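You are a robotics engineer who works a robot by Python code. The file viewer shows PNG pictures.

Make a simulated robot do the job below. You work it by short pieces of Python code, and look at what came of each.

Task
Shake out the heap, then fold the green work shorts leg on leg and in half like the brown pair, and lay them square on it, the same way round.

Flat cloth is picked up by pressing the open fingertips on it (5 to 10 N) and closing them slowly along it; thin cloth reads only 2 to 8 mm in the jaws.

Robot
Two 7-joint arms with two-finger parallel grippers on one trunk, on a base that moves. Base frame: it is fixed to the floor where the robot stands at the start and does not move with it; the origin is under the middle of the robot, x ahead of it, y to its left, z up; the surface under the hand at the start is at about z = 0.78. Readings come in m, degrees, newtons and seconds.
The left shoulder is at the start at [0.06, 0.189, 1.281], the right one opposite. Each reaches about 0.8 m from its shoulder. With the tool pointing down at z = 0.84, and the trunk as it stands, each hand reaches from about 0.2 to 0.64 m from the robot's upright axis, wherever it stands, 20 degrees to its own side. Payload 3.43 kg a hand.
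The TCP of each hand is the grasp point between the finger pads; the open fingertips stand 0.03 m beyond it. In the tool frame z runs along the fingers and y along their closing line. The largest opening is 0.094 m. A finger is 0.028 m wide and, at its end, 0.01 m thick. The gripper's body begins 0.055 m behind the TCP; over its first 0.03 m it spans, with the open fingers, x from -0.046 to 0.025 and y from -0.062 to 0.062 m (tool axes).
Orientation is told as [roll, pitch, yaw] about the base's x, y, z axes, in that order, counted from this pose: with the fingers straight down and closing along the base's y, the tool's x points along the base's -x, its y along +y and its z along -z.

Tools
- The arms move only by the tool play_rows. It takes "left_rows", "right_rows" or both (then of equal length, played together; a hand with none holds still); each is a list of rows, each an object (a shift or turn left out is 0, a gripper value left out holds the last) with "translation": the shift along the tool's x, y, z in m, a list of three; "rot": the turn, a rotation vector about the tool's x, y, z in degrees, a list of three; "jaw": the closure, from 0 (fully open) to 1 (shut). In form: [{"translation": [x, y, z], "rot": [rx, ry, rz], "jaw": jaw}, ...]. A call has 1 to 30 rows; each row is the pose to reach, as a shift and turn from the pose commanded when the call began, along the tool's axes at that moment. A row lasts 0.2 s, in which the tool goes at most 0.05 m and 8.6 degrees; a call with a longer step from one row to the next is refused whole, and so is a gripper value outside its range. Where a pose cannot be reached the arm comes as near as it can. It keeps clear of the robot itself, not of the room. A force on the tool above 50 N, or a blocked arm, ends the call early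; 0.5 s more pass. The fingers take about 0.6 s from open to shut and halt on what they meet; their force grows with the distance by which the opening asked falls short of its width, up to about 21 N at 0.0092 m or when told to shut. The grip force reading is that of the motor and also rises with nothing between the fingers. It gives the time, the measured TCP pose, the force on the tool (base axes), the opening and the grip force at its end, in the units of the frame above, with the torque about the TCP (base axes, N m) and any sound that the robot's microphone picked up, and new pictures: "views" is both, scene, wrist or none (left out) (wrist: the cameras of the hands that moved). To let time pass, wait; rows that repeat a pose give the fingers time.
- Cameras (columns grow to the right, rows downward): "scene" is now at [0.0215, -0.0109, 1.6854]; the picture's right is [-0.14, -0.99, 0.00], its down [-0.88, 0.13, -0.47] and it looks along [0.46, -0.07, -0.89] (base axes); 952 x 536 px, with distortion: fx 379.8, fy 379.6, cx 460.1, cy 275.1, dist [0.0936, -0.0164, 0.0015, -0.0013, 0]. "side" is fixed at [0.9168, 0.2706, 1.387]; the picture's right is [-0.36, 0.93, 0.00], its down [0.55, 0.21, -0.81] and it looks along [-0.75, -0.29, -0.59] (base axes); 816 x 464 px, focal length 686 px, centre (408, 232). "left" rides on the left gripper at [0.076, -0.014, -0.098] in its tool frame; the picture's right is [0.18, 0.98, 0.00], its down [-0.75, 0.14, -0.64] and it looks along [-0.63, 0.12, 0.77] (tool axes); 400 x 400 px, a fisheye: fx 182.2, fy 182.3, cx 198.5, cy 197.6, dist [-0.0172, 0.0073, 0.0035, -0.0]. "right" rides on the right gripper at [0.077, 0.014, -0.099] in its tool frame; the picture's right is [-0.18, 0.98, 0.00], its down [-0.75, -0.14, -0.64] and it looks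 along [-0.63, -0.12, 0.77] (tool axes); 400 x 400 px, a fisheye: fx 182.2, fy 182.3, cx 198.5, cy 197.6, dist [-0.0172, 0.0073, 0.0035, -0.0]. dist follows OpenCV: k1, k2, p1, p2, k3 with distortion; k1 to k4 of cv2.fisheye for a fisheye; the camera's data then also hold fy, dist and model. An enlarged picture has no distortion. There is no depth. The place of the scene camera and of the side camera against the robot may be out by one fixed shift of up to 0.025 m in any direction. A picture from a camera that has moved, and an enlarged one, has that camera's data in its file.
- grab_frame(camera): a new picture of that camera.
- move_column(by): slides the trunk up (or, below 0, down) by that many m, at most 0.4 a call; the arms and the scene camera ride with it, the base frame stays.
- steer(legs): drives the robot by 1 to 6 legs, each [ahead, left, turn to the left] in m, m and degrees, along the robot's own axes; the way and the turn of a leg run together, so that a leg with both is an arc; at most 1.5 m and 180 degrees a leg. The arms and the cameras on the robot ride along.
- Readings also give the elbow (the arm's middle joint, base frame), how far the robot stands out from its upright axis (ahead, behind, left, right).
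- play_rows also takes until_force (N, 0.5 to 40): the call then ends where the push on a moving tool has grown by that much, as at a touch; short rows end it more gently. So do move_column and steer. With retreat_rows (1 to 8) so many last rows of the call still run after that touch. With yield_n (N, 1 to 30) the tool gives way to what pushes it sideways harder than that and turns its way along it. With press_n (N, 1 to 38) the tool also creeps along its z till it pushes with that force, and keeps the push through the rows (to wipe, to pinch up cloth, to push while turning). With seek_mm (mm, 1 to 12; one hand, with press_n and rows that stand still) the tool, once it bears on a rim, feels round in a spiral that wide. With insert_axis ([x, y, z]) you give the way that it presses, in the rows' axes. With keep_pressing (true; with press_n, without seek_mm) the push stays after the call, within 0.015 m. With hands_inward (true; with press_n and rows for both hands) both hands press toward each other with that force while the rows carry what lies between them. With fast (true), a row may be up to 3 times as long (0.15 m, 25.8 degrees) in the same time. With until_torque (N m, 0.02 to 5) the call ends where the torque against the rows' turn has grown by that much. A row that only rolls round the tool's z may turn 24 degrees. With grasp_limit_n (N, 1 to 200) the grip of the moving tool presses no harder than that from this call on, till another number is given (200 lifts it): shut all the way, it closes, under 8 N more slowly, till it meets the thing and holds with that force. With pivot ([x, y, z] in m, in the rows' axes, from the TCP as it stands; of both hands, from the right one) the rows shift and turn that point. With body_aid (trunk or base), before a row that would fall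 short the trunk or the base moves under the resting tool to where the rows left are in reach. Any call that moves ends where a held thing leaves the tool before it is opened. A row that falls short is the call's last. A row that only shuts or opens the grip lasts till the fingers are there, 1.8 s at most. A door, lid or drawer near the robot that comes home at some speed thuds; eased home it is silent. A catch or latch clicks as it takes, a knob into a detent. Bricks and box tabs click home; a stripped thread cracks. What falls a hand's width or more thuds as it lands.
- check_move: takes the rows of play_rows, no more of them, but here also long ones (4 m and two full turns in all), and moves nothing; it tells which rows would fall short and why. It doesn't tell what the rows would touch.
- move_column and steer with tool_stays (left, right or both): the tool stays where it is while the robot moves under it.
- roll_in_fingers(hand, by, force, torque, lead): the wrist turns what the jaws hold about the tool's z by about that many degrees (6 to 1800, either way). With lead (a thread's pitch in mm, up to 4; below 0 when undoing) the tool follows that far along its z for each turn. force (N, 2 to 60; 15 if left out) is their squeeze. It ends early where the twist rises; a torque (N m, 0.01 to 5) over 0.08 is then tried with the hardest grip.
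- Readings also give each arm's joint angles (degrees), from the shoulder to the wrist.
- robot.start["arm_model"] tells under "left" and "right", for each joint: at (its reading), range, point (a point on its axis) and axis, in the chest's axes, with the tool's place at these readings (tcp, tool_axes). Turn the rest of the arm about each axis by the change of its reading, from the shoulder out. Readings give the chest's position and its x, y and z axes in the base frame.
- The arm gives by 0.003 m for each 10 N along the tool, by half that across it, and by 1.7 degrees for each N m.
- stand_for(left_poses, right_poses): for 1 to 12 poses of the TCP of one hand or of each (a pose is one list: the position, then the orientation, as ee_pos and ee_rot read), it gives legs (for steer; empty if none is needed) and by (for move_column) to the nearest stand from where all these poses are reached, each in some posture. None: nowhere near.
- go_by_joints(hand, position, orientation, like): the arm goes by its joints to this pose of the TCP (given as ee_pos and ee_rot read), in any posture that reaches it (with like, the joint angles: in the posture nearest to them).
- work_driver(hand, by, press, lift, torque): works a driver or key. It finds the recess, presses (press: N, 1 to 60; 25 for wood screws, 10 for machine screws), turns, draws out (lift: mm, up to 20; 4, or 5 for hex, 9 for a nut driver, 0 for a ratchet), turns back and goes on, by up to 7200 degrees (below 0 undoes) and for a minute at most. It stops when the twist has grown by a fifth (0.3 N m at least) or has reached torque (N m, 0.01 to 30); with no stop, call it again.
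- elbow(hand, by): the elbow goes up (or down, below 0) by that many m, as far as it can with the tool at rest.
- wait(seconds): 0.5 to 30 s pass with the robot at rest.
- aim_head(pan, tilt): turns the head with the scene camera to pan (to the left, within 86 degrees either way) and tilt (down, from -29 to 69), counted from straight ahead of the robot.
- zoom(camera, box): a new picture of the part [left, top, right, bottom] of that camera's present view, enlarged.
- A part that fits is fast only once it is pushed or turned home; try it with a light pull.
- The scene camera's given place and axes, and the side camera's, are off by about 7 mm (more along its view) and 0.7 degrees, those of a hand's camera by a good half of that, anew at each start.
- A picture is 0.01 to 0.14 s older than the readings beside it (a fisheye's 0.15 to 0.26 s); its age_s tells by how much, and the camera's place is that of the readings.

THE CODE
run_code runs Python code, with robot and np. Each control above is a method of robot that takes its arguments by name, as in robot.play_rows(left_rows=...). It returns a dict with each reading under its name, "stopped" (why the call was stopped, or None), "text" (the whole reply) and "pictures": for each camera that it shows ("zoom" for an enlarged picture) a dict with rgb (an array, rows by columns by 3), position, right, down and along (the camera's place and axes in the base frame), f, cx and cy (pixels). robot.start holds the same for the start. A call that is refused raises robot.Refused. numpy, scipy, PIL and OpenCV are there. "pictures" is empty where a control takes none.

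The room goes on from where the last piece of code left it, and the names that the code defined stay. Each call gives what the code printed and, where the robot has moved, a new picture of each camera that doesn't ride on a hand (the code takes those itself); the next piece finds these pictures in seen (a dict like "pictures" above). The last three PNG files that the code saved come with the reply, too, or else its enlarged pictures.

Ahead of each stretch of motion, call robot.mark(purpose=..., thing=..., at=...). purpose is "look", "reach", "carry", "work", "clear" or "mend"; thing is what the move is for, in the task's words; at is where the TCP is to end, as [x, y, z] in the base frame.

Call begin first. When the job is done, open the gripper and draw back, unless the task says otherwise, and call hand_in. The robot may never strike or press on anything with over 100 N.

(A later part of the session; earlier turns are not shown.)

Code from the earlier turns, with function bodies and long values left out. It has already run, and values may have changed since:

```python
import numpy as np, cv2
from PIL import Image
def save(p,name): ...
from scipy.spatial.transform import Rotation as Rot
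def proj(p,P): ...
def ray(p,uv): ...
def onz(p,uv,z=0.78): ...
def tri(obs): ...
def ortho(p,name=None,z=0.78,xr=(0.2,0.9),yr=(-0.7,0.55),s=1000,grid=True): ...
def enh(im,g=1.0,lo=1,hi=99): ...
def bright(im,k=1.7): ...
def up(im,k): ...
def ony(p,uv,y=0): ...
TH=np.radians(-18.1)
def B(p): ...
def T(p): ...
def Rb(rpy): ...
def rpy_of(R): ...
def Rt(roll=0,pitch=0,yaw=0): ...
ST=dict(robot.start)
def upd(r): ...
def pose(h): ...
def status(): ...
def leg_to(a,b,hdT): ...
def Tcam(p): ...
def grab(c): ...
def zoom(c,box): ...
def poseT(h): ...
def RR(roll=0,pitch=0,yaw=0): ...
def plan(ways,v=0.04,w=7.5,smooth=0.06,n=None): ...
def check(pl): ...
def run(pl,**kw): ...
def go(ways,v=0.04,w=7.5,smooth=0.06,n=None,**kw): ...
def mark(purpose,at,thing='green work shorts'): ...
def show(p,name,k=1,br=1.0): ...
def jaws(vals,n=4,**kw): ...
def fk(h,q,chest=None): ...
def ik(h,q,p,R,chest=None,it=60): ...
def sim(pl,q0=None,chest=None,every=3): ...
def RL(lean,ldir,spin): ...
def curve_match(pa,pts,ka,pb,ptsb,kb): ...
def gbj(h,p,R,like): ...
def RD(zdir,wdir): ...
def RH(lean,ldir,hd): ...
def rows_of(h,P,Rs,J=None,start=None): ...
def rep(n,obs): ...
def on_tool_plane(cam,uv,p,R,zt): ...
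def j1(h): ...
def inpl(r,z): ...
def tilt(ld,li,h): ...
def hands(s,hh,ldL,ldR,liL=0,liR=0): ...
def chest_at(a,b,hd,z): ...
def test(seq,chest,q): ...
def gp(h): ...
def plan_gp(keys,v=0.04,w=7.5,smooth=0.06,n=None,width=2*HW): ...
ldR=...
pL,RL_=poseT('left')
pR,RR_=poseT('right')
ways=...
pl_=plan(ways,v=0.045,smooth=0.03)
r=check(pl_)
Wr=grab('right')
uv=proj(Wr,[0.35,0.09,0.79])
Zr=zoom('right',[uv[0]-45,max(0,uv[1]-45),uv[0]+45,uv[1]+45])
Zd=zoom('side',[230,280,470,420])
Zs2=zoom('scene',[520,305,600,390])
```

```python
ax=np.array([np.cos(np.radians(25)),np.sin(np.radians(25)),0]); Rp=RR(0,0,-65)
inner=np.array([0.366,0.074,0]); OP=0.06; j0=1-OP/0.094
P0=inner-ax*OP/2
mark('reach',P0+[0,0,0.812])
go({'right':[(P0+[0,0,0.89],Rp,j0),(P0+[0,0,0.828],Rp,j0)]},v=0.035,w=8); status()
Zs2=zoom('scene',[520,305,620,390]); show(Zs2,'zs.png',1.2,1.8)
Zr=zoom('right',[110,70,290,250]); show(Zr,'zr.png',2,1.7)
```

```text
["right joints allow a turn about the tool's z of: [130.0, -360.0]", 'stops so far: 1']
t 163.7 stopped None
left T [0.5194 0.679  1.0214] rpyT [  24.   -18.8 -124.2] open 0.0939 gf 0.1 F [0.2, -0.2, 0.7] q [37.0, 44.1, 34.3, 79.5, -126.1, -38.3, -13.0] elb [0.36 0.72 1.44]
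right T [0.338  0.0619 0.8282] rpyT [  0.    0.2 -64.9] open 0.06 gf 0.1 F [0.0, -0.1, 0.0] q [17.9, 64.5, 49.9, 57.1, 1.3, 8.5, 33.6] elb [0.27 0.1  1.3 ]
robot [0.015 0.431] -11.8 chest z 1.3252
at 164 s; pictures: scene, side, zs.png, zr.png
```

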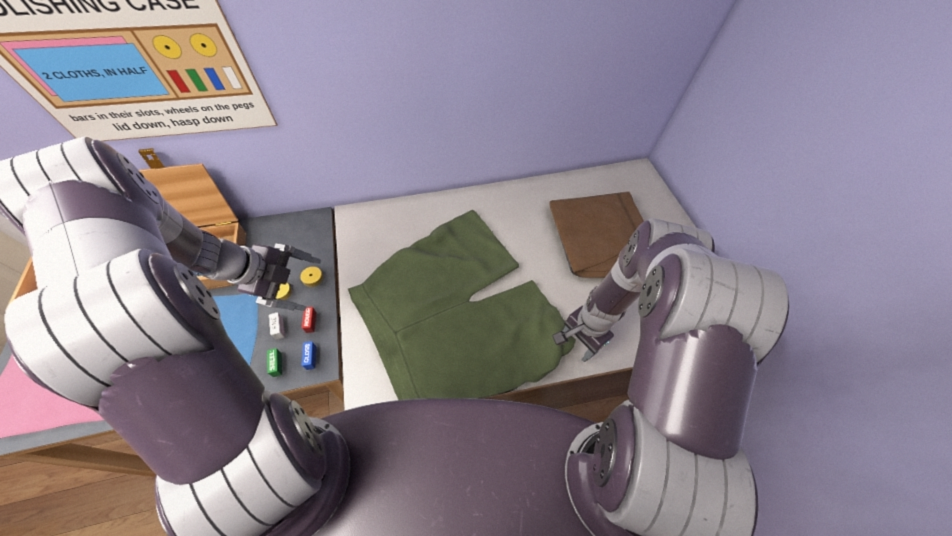

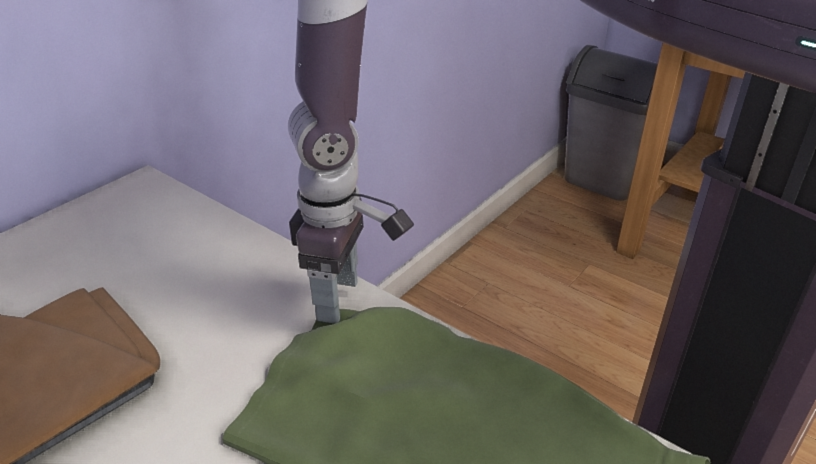

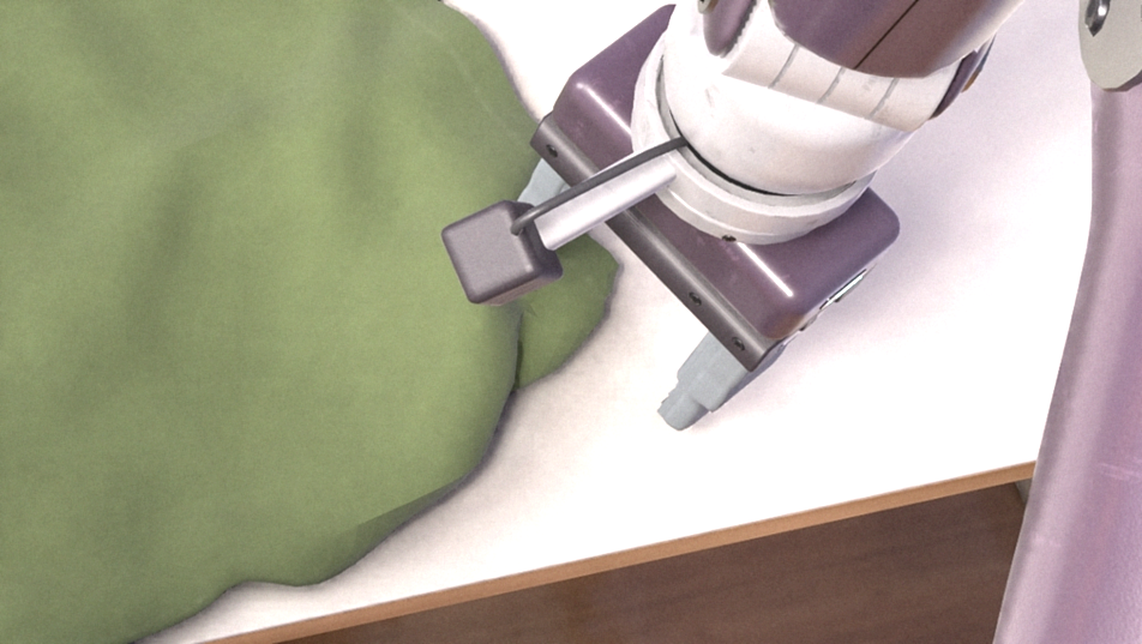

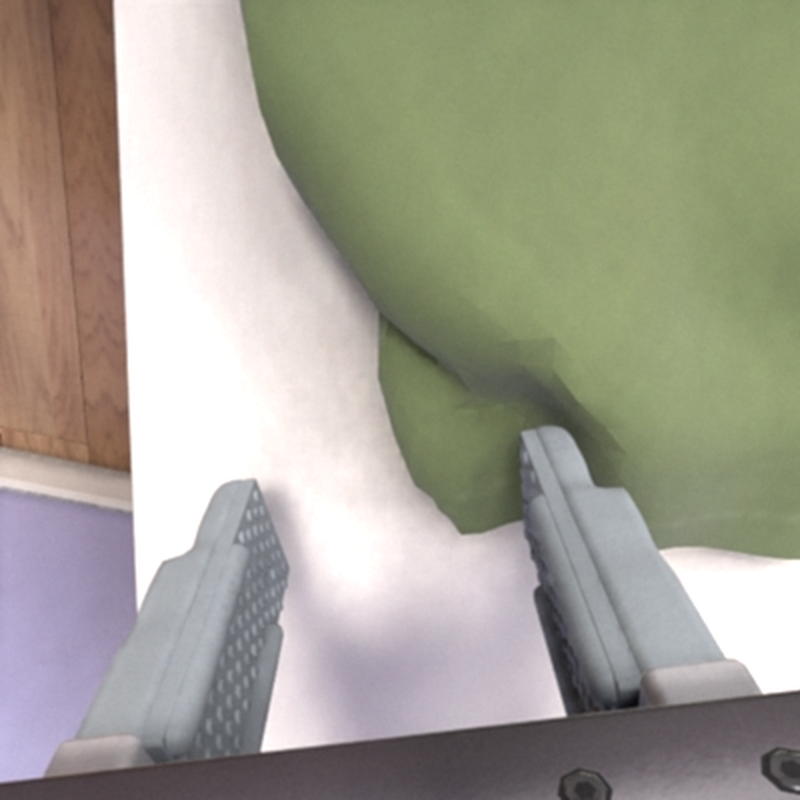

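```python
def pinch(hs,j0,N=6,steps=5,still=4):
    rows={h+'_rows':[{'jaw':float(j0)}]*still+[{'jaw':float(j0+(1-j0)*(i+1)/steps)} for i in range(steps)] for h in hs}
    return upd(robot.play_rows(**rows,press_n=N))
p,R=poseT('right')
r=go({'right':[(p-[0,0,0.03],Rp,j0)]},v=0.005,until_force=3); status()
r=pinch(['right'],j0); print(r['text']); status()
Zr=zoom('right',[110,70,290,250]); show(Zr,'zr.png',2,1.7)
Zd=zoom('side',[250,250,450,380]); show(Zd,'zd.png',1.4,1.5)
```

```text
STOPPED stopped in row 7 (right hand): the force on the tool changed by as much as was asked; the commanded pose now lies on the row's line, as far along as the tool got
["right joints allow a turn about the tool's z of: [130.0, -210.0]", 'stops so far: 1', "stopped in row 7 (right hand): the force on the tool changed by as much as was asked; the commanded pose now lies on the row's line, as far along as the tool got"]
t 165.5 stopped stopped in row 7 (right hand): the force on the tool changed by as much as was asked; the commanded pose now lies on the row's line, as far along as the tool got
left T [0.5198 0.6787 1.0211] rpyT [  23.9  -18.8 -124.2] open 0.0939 gf 0.0 F [-0.2, -0.1, 0.7] q [36.9, 44.2, 34.3, 79.4, -126.2, -38.3, -12.9] elb [0.36 0.72 1.44]
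right T [0.3381 0.0619 0.8103] rpyT [  0.1   0.1 -64.7] open 0.06 gf 0.2 F [-0.4, 0.3, 2.5] q [17.9, 69.0, 48.2, 54.4, 1.5, 8.3, 33.2] elb [0.27 0.1  1.28]
robot [0.015 0.431] -11.8 chest z 1.3251
clock: 168.9
left_ee_pos: [0.7046, 0.4844, 1.0214]
left_ee_rot: [24.0, -18.8, -142.3]
left_ft_force: [0.1, -0.6, 0.3]
left_mean force: [0.04, -0.41, 0.69]
left_wrist_torque: [0.09, -0.01, -0.02]
left_opening: 0.0939
left_gripper_force: 0.1
left_joint angles: [37.0, 44.2, 34.3, 79.4, -126.2, -38.3, -12.9]
left_elbow: [0.567, 0.5719, 1.437]
right_ee_pos: [0.3411, -0.047, 0.8102]
right_ee_rot: [0.1, 0.0, -83.2]
right_ft_force: [0.4, -0.4, 6.8]
right_mean force: [0.22, 0.19, 5.46]
right_wrist_torque: [0.07, -0.07, 0.02]
right_opening: 0.0075
right_gripper_force: 19.4
right_joint angles: [18.0, 69.4, 47.8, 54.2, 1.2, 8.6, 33.9]
right_elbow: [0.2888, 0.0091, 1.2781]
right joints allow a turn about the tool's z of: [130.0, -210.0]
trunk travel left (down, up): [-0.898, 0.092]
robot x, y, heading: [0.1478, 0.4054, -29.9]
stands out: [0.51, 0.25, 0.49, 0.34]
chest position: [0.1508, 0.406, 1.3253]
chest axes: [[0.865, -0.5018, -0.0014], [0.5018, 0.865, -0.0007], [0.0016, -0.0001, 1.0]]
head pan, tilt: [0.1, 57.9]
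stops so far: 1
t 168.9 stopped None
left T [0.5192 0.6793 1.0214] rpyT [  24.   -18.8 -124.2] open 0.0939 gf 0.1 F [0.1, -0.6, 0.3] q [37.0, 44.2, 34.3, 79.4, -126.2, -38.3, -12.9] elb [0.36 0.72 1.44]
right T [0.3388 0.0613 0.8102] rpyT [  0.1   0.  -65.1] open 0.0075 gf 19.4 F [0.4, -0.4, 6.8] q [18.0, 69.4, 47.8, 54.2, 1.2, 8.6, 33.9] elb [0.27 0.1  1.28]
robot [0.015 0.431] -11.8 chest z 1.3253
at 169 s; pictures: scene, side, zr.png, zd.png
```

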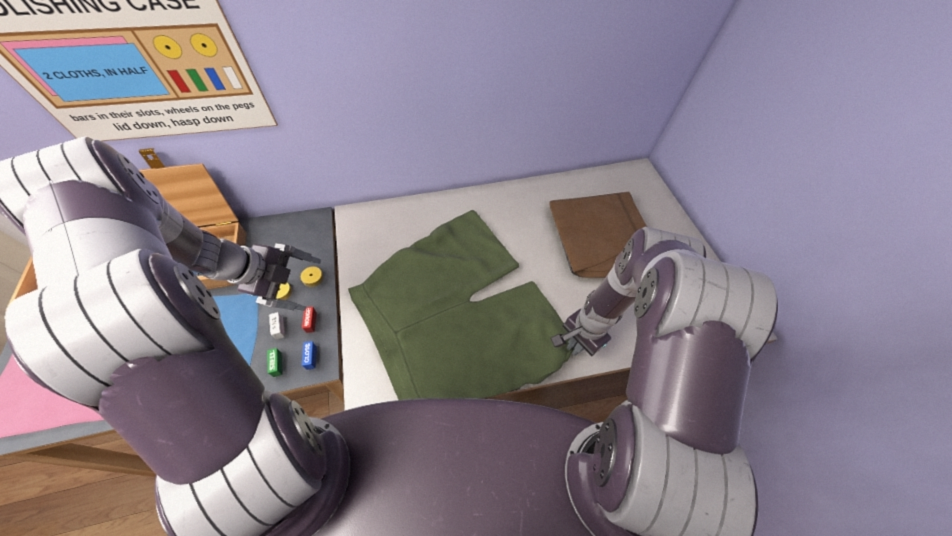

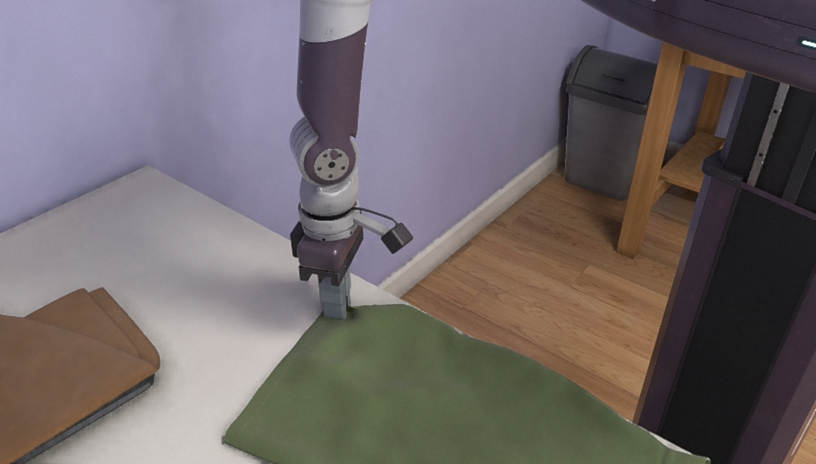

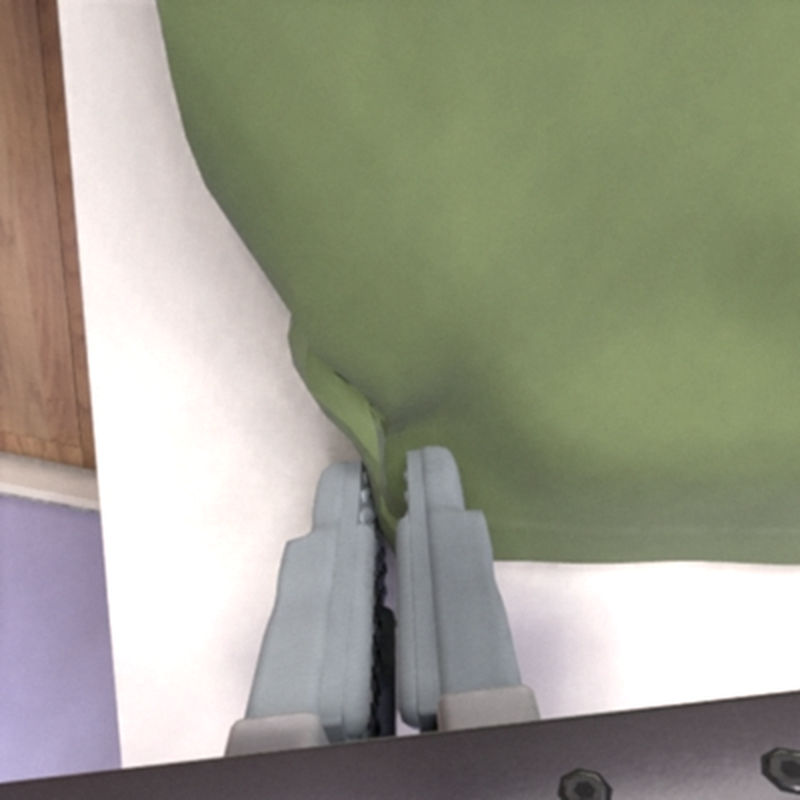

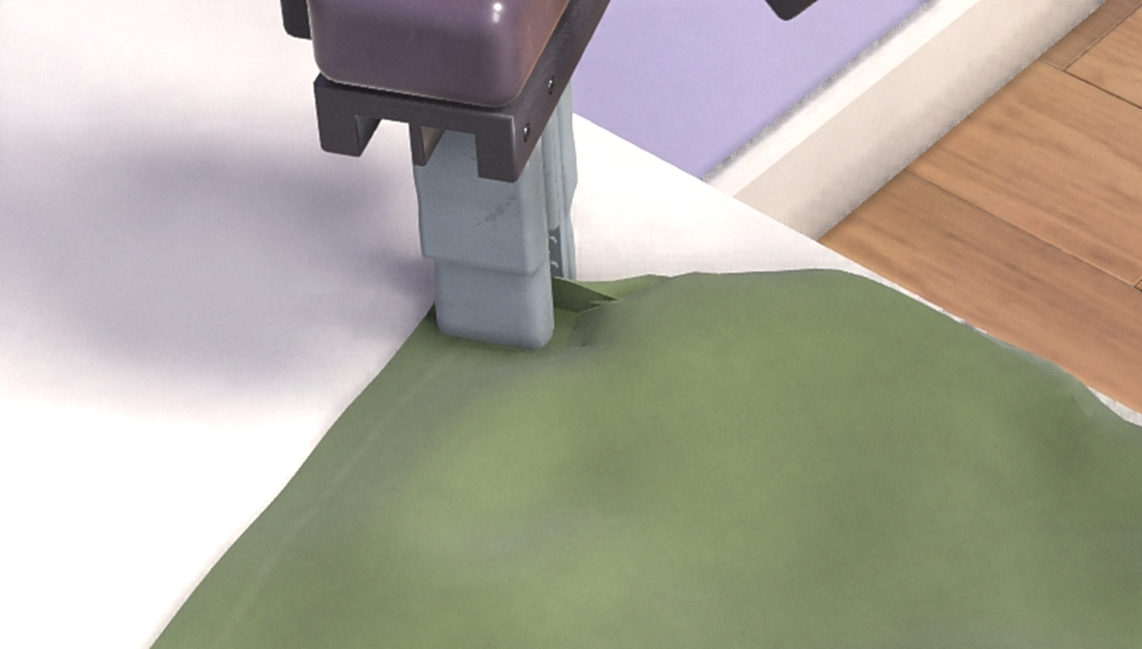

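```python
p,R=poseT('right'); tg=np.array([0.309,0.048,0.818])
mark('work',tg)
go({'right':[([0.330,0.055,0.84],Rp,1.0),([0.312,0.048,0.838],Rp,1.0),(tg,Rp,1.0)]},v=0.014); status()
Zr=zoom('right',[90,30,310,250]); show(Zr,'zr.png',2,1.7)
Zs=zoom('scene',[380,260,620,410]); ortho(Zs,'o.png',z=0.788,xr=(0.22,0.65),yr=(-0.05,0.55),s=1800)
```

```text
["right joints allow a turn about the tool's z of: [140.0, -360.0]", 'stops so far: 1']
t 170.6 stopped None
left T [0.5197 0.679  1.0213] rpyT [  23.9  -18.8 -124.2] open 0.0939 gf 0.0 F [0.2, -0.4, 0.5] q [37.0, 44.1, 34.3, 79.4, -126.2, -38.3, -13.0] elb [0.36 0.72 1.44]
right T [0.3086 0.0479 0.8163] rpyT [ -0.3  -0.2 -65. ] open 0.003 gf 10.0 F [0.6, 0.4, 0.2] q [22.3, 65.7, 50.9, 58.2, -3.7, 5.1, 34.4] elb [0.26 0.08 1.29]
robot [0.015 0.431] -11.8 chest z 1.3252
at 171 s; pictures: scene, side, zr.png, o.png
```

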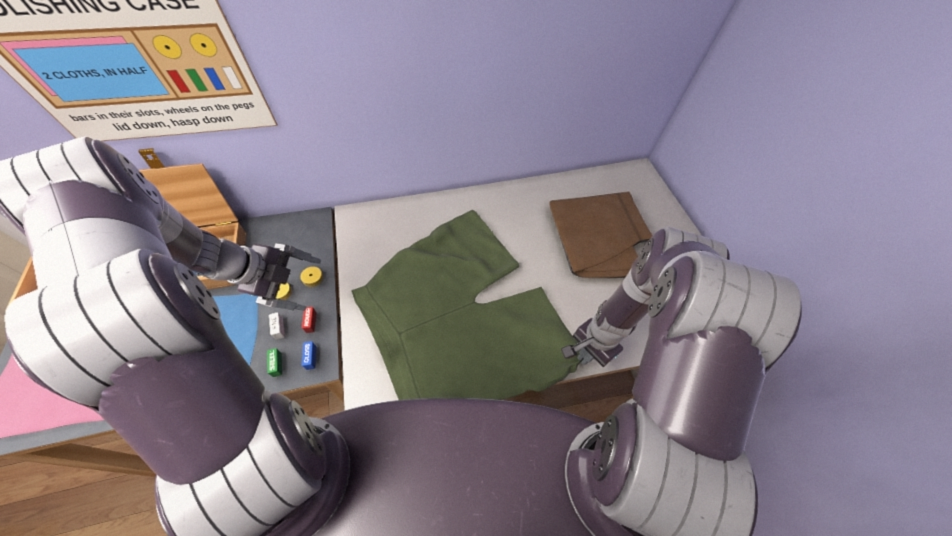

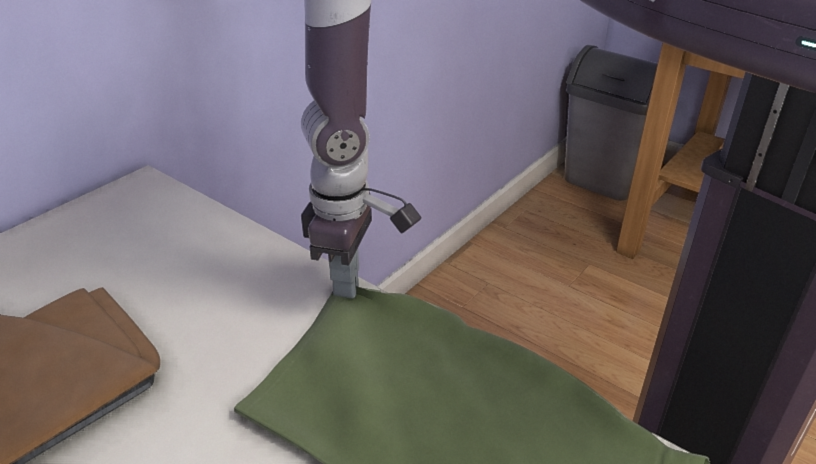

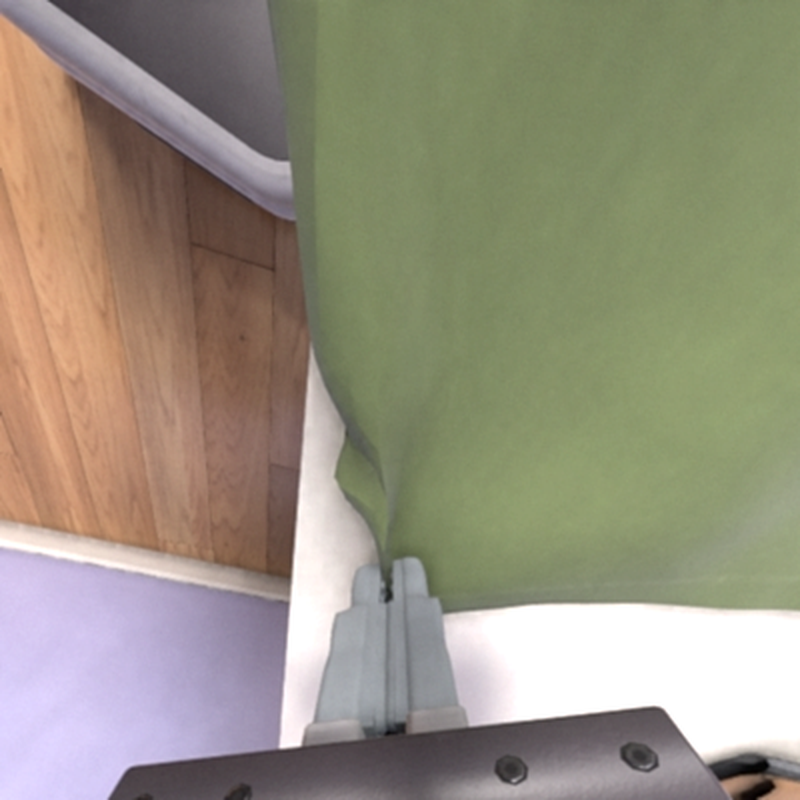

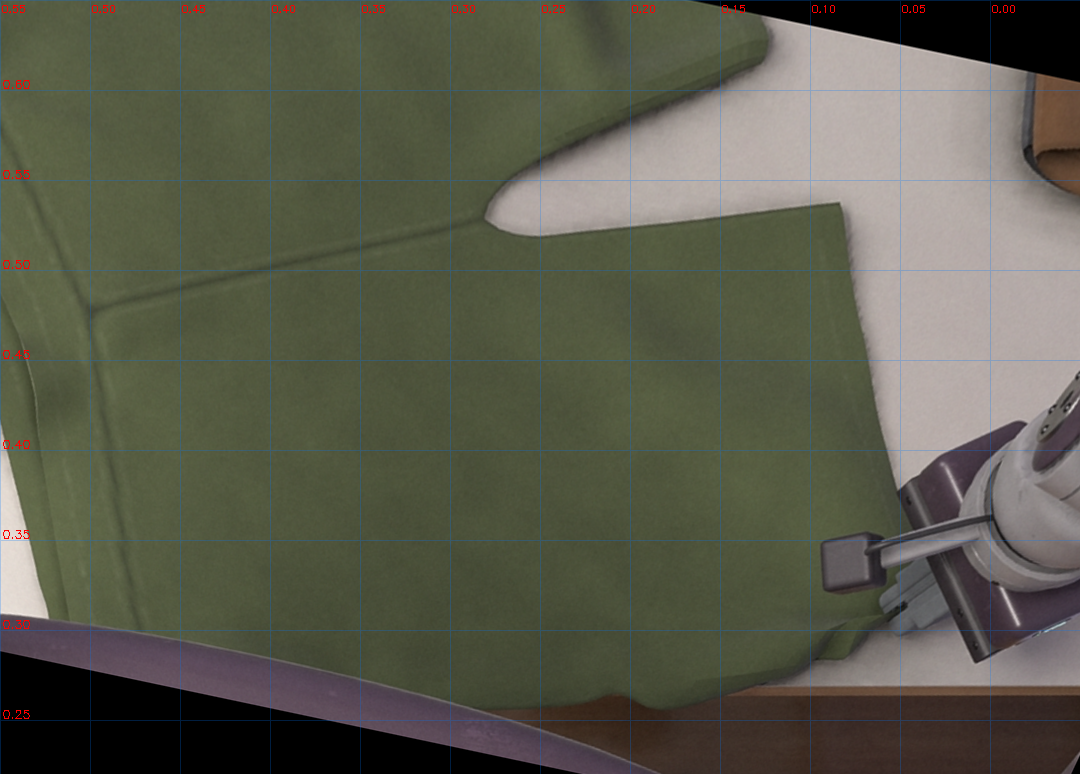

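```python
p,R=poseT('right')
mark('clear',[0.40,0.0,1.0])
upd(robot.play_rows(right_rows=[{'jaw':0.7,'translation':[0,0,-0.004]}]))
go({'right':[(p+[-0.004,-0.002,0.05],Rp,0.6),([0.40,-0.03,1.0],RR(0,0,-75),0.0)]},v=0.04); status()
Zs=zoom('scene',[330,190,660,410]); ortho(Zs,'o.png',z=0.786,xr=(0.22,0.92),yr=(-0.1,0.7),s=1600)
Zs2=zoom('scene',[520,315,610,395]); show(Zs2,'zs.png',1.2,1.9)
```

```text
["right joints allow a turn about the tool's z of: [130.0, -210.0]", 'stops so far: 1']
t 173.2 stopped None
left T [0.5195 0.6787 1.0214] rpyT [  23.9  -18.8 -124.2] open 0.0939 gf 0.1 F [-0.2, 0.0, 0.5] q [37.0, 44.1, 34.3, 79.5, -126.2, -38.3, -13.0] elb [0.36 0.72 1.44]
right T [ 0.4003 -0.0309  1.0008] rpyT [  0.1   0.1 -74.9] open 0.0939 gf 0.1 F [-0.3, 0.0, 0.0] q [24.2, 46.5, 37.2, 64.1, 0.3, 32.1, 38.4] elb [0.26 0.07 1.42]
robot [0.015 0.431] -11.8 chest z 1.3254
at 173 s; pictures: scene, side, o.png, zs.png
```

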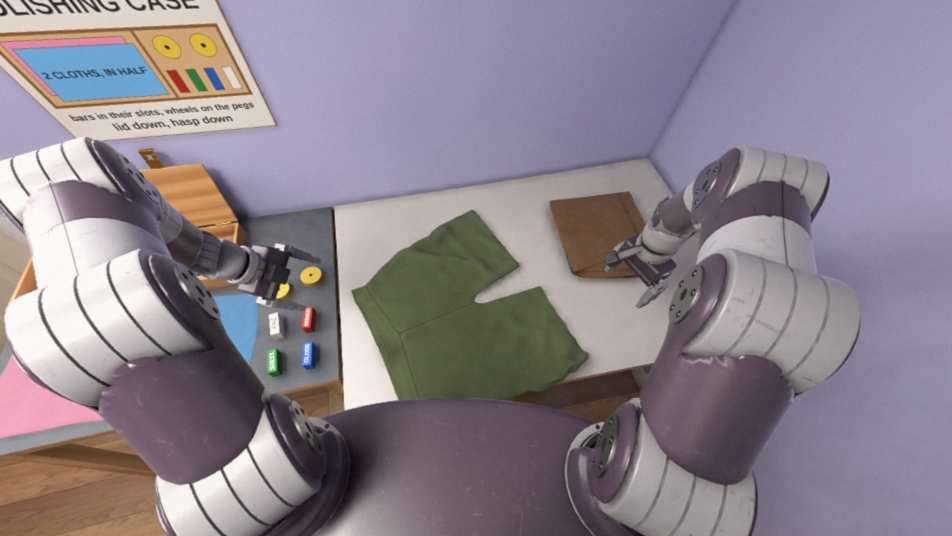

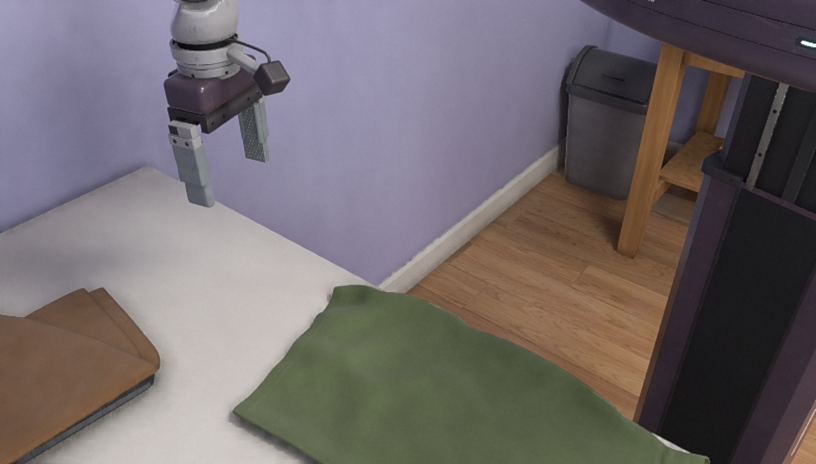

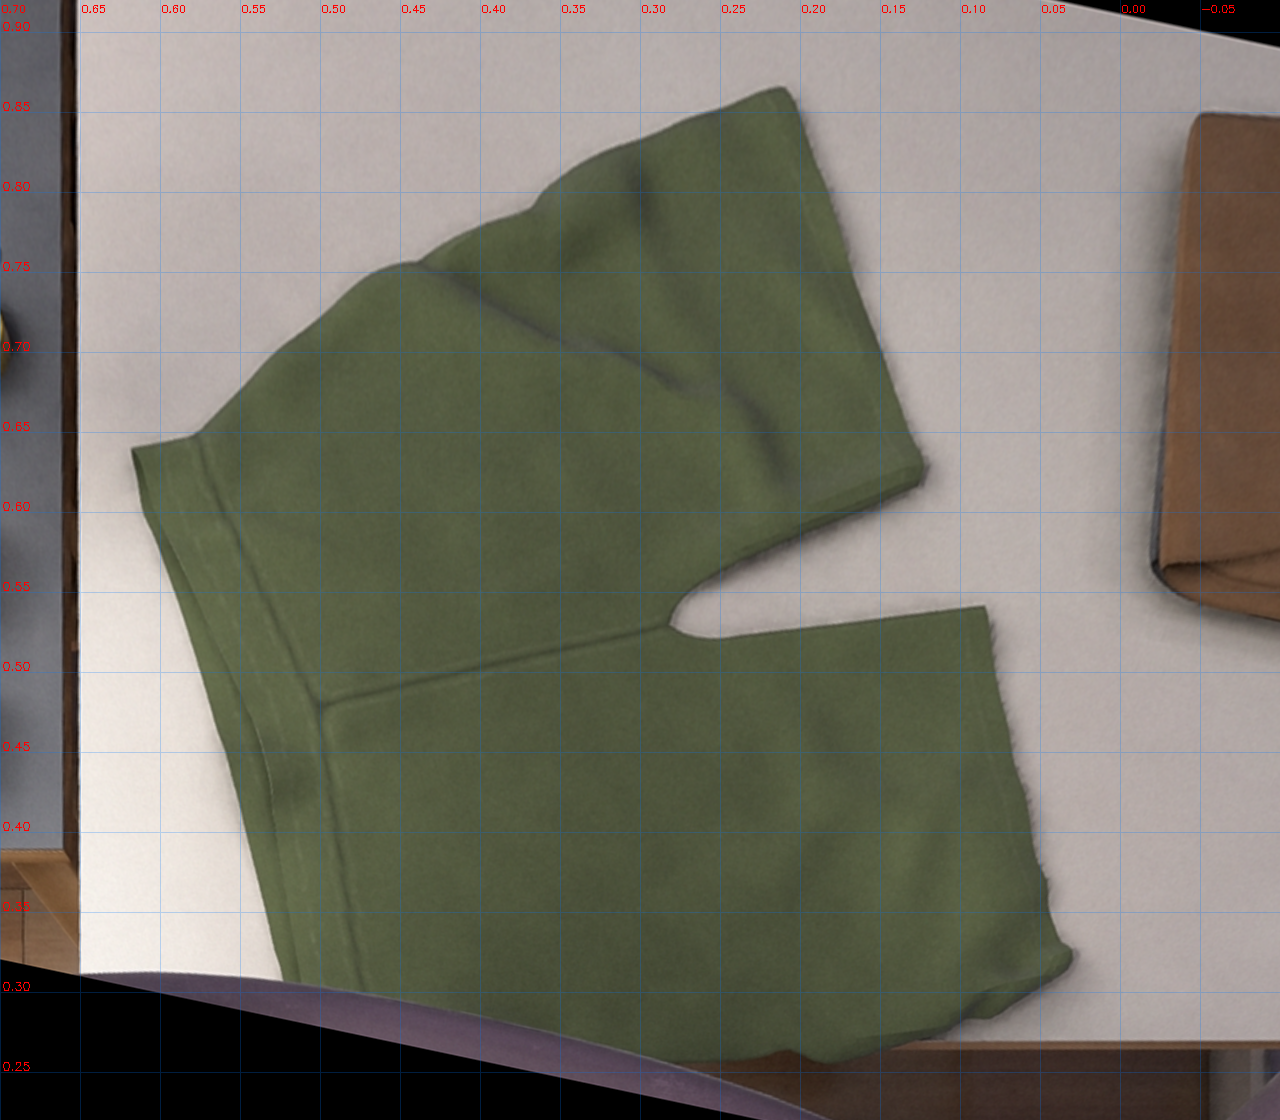

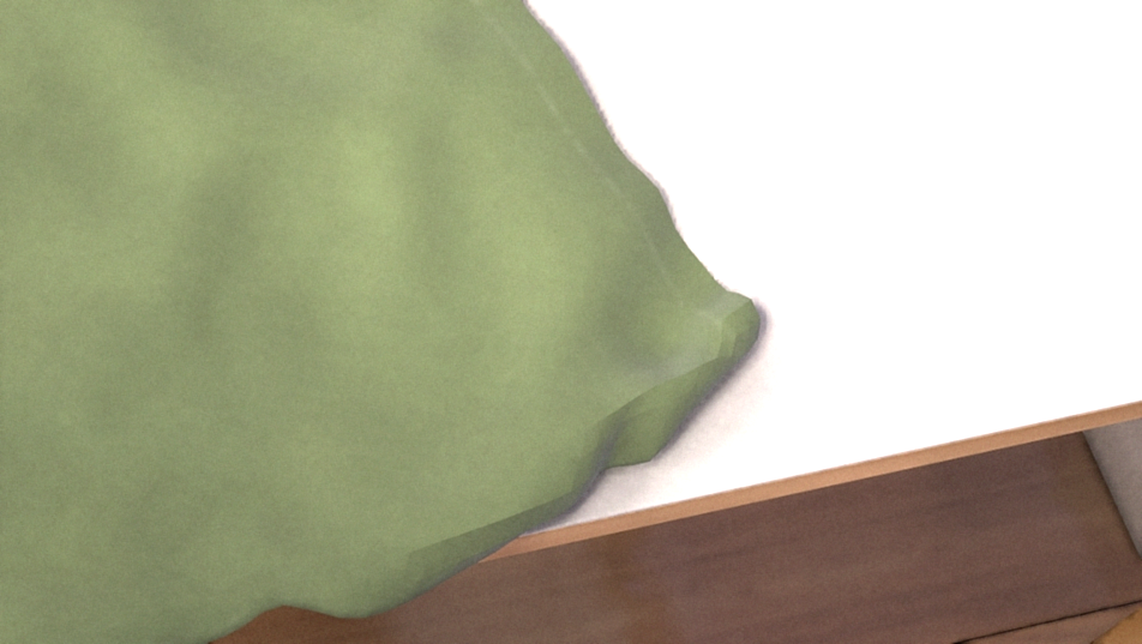

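```python
D=grab('side'); print('WR',onz(D,(709,458),0.786),'IR',onz(D,(234,411),0.786),'HR',onz(D,(337,287),0.79))
def legs_to(pts):
    x,y,hd=ST['robot x, y, heading']; cur=(T([x,y,0])[:2],hd-np.degrees(TH)); out=[]
    for a,b,h in pts:
        d=Rot.from_euler('z',-cur[1],degrees=True).apply(np.r_[np.array([a,b])-cur[0],0])[:2]; th=np.radians(h-cur[1])
        if abs(th)>1e-3:
            V=np.array([[np.sin(th),-(1-np.cos(th))],[1-np.cos(th),np.sin(th)]])/th; d=np.linalg.solve(V,d)
        out.append([float(d[0]),float(d[1]),float(np.degrees(th))]); cur=(np.array([a,b]),h)
    return out
mark('reach',[0.83,0.22,0.81])
r=upd(robot.steer(legs=legs_to([(0.04,0.26,0),(0.225,0.255,13)]))); status()
Rl=RR(0,0,-73); pl0=np.array([0.62,0.59,0.99])
q,e=ik('left',[5,30,30,90,0,30,80],pl0,Rl); print(q.round(0),e)
qa=np.array(ST['left_joint angles'])
for t in np.linspace(0,1,6): print(fk('left',qa+t*(q-qa))[0].round(3))
```

```text
WR [0.25590937 0.50464224 0.786     ] IR [0.52691037 0.08031213 0.786     ] HR [0.3081723  0.02484123 0.79      ]
t 176.0 stopped None
left T [0.5765 0.6917 1.0225] rpyT [ 24.1 -18.8 -99.5] open 0.0939 gf 0.1 F [0.3, 0.2, 0.8] q [37.1, 43.9, 34.4, 79.6, -126.1, -38.3, -13.2] elb [0.42 0.66 1.44]
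right T [ 0.766  -0.0026  1.0018] rpyT [  0.2   0.  -50. ] open 0.0939 gf 0.1 F [-0.1, -0.3, -0.1] q [24.2, 46.3, 37.4, 64.3, 0.4, 31.8, 38.3] elb [0.6  0.03 1.42]
robot [0.225 0.256] 12.8 chest z 1.325
[  7.  46.  33.  81.  -0.  21. -93.] 0.0001345634924976838
[0.575 0.692 1.024]
[0.633 0.706 1.023]
[0.659 0.714 1.019]
[0.657 0.702 1.009]
[0.64  0.661 0.997]
[0.62 0.59 0.99]
at 176 s; pictures: scene, side
```

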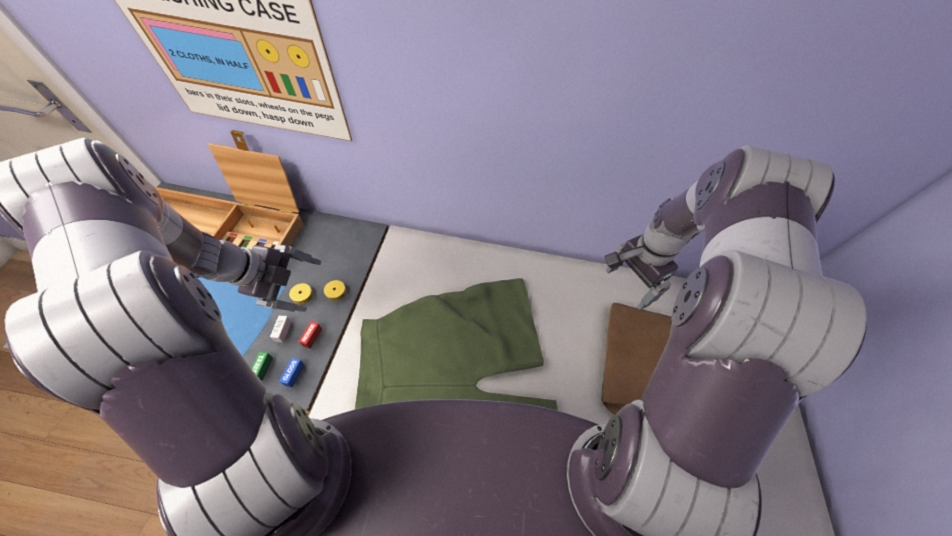

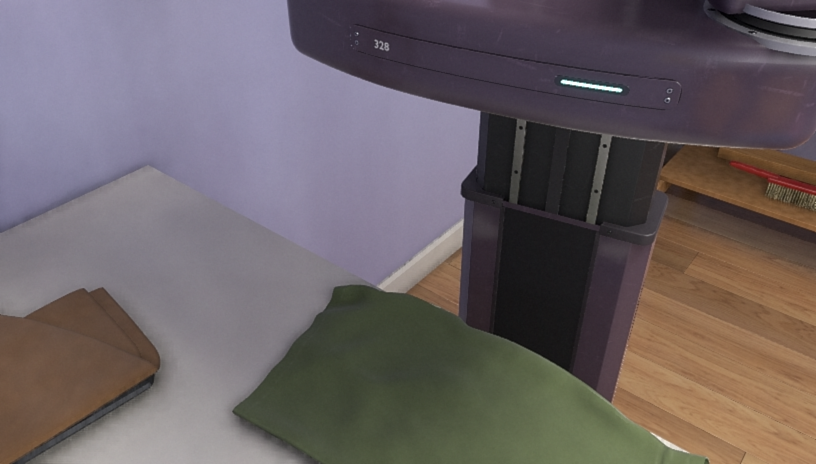

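```python
Zs=zoom('scene',[340,265,570,405]); ortho(Zs,'o.png',z=0.786,xr=(0.48,0.92),yr=(0.05,0.68),s=2000)
mark('reach',[0.62,0.595,0.81])
gbj('left',np.array([0.62,0.595,1.0]),Rl,q)
upd(robot.move_column(by=-0.10)); status()
```

```text
t 181.1 stopped None
left T [0.6195 0.5947 0.9002] rpyT [ -0.1  -0.2 -72.9] open 0.0939 gf 0.0 F [-0.5, -0.4, 0.3] q [7.9, 63.1, -6.8, 107.8, 0.9, 15.9, -94.5] elb [0.52 0.56 1.36]
right T [ 0.7692 -0.0027  0.9009] rpyT [  0.1   0.1 -50. ] open 0.0939 gf 0.1 F [0.1, -0.3, -0.2] q [24.2, 46.4, 37.4, 64.1, 0.4, 32.0, 38.3] elb [0.6  0.03 1.32]
robot [0.225 0.256] 12.8 chest z 1.2258
at 181 s; pictures: scene, side, o.png
```

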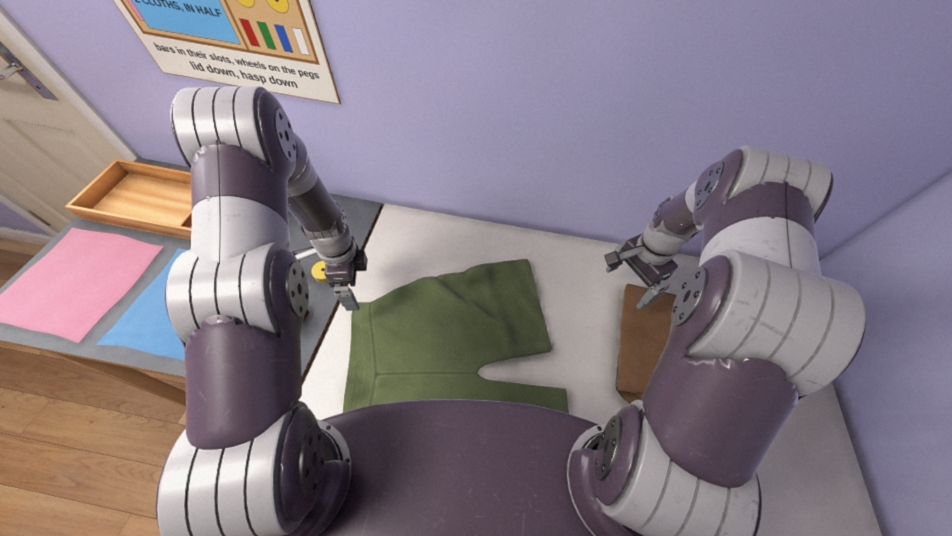

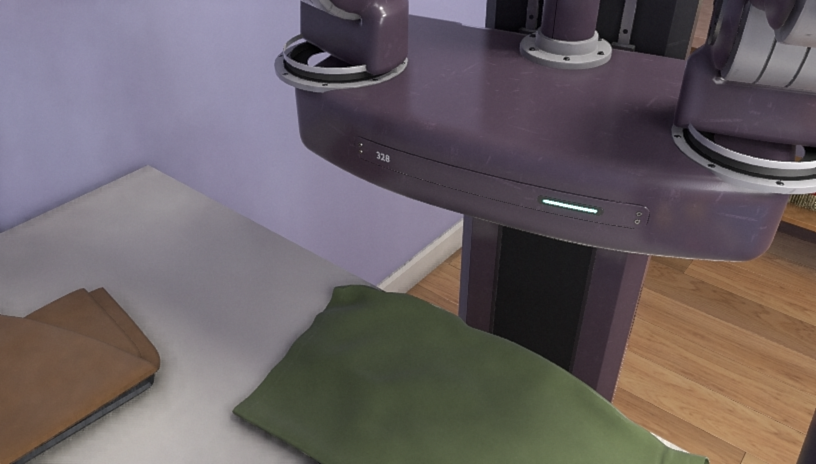

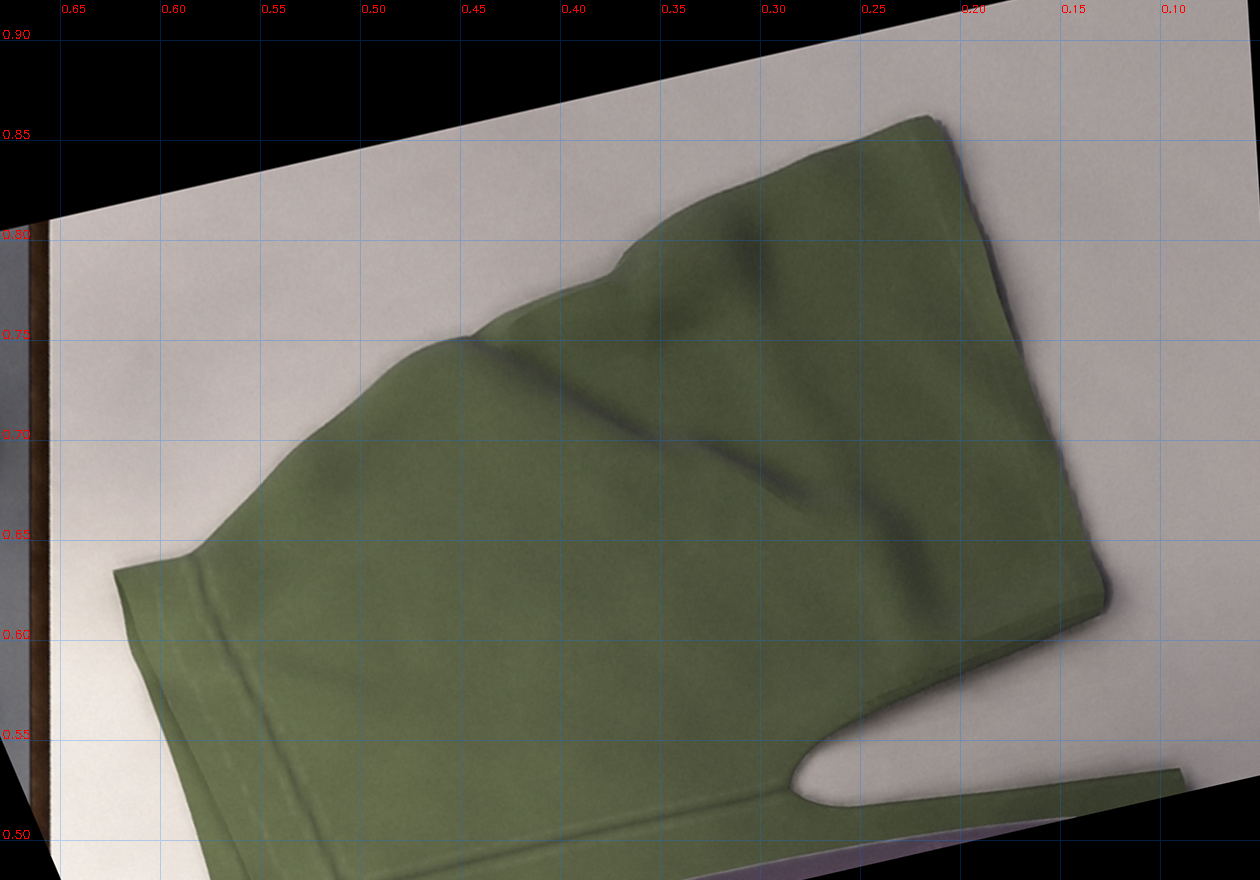

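```python
def hv(h): return np.array([np.cos(np.radians(h)),np.sin(np.radians(h)),0])
OP=0.054; j0=1-OP/0.094; LIN=0.036
EL=np.array([0.639,0.602,0]); aL=14.; ER=np.array([0.854,0.236,0]); aR=19.5
PL=EL+hv(aL)*(OP/2-LIN); PR=ER+hv(aR)*(OP/2-LIN); Rl=RR(0,0,aL-90); Rr=RR(0,0,aR-90)
ways={'left':[(PL+[0,0,0.87],Rl,j0),(PL+[0,0,0.832],Rl,j0)],'right':[(PR+[-0.01,-0.03,0.885],Rr,j0),(PR+[0,0,0.832],Rr,j0)]}
pl_=plan(ways,v=0.04); r=check(pl_)
if 'every row' in r['text']:
    mark('reach',PR+[0,0,0.81]); run(pl_); status()
    Zl=zoom('left',[110,50,290,230]); Zr=zoom('right',[110,50,290,230])
    def overlay(Z,h,op,k=2,br=1.6,z=0.784):
        im=up(bright(Z['rgb'],br),k).copy(); p,R=poseT(h)
        for sg in(1,-1):
            c=[p+R@np.array([sx*0.014,sg*(op/2+dy),0.03]) for sx,dy in((1,0),(1,0.01),(-1,0.01),(-1,0))]
            c=np.array([[x[0],x[1],z] for x in c]); cv2.polylines(im,[(proj(Z,c)*k).round().astype(np.int32)],True,(255,0,0),1)
        return im
    Image.fromarray(np.hstack([overlay(Zl,'left',OP),overlay(Zr,'right',OP)])).save('w.png')
```

```text
every row is in reach
["left joints allow a turn about the tool's z of: [70.0, -270.0]", "right joints allow a turn about the tool's z of: [80.0, -250.0]", 'stops so far: 1']
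t 183.8 stopped None
left T [0.6314 0.6009 0.8314] rpyT [ -0.1   0.3 -76. ] open 0.054 gf 0.2 F [-0.6, -0.1, 0.6] q [7.8, 74.5, -5.3, 96.8, -1.4, 13.8, -95.2] elb [0.54 0.56 1.29]
right T [0.8456 0.2326 0.8314] rpyT [ -0.    0.1 -70.4] open 0.0537 gf 0.1 F [-0.1, -0.1, 0.0] q [-3.0, 82.8, 15.5, 32.4, 0.2, 49.1, 86.1] elb [0.62 0.17 1.19]
robot [0.225 0.256] 12.8 chest z 1.2257
at 184 s; pictures: scene, side, w.png
```

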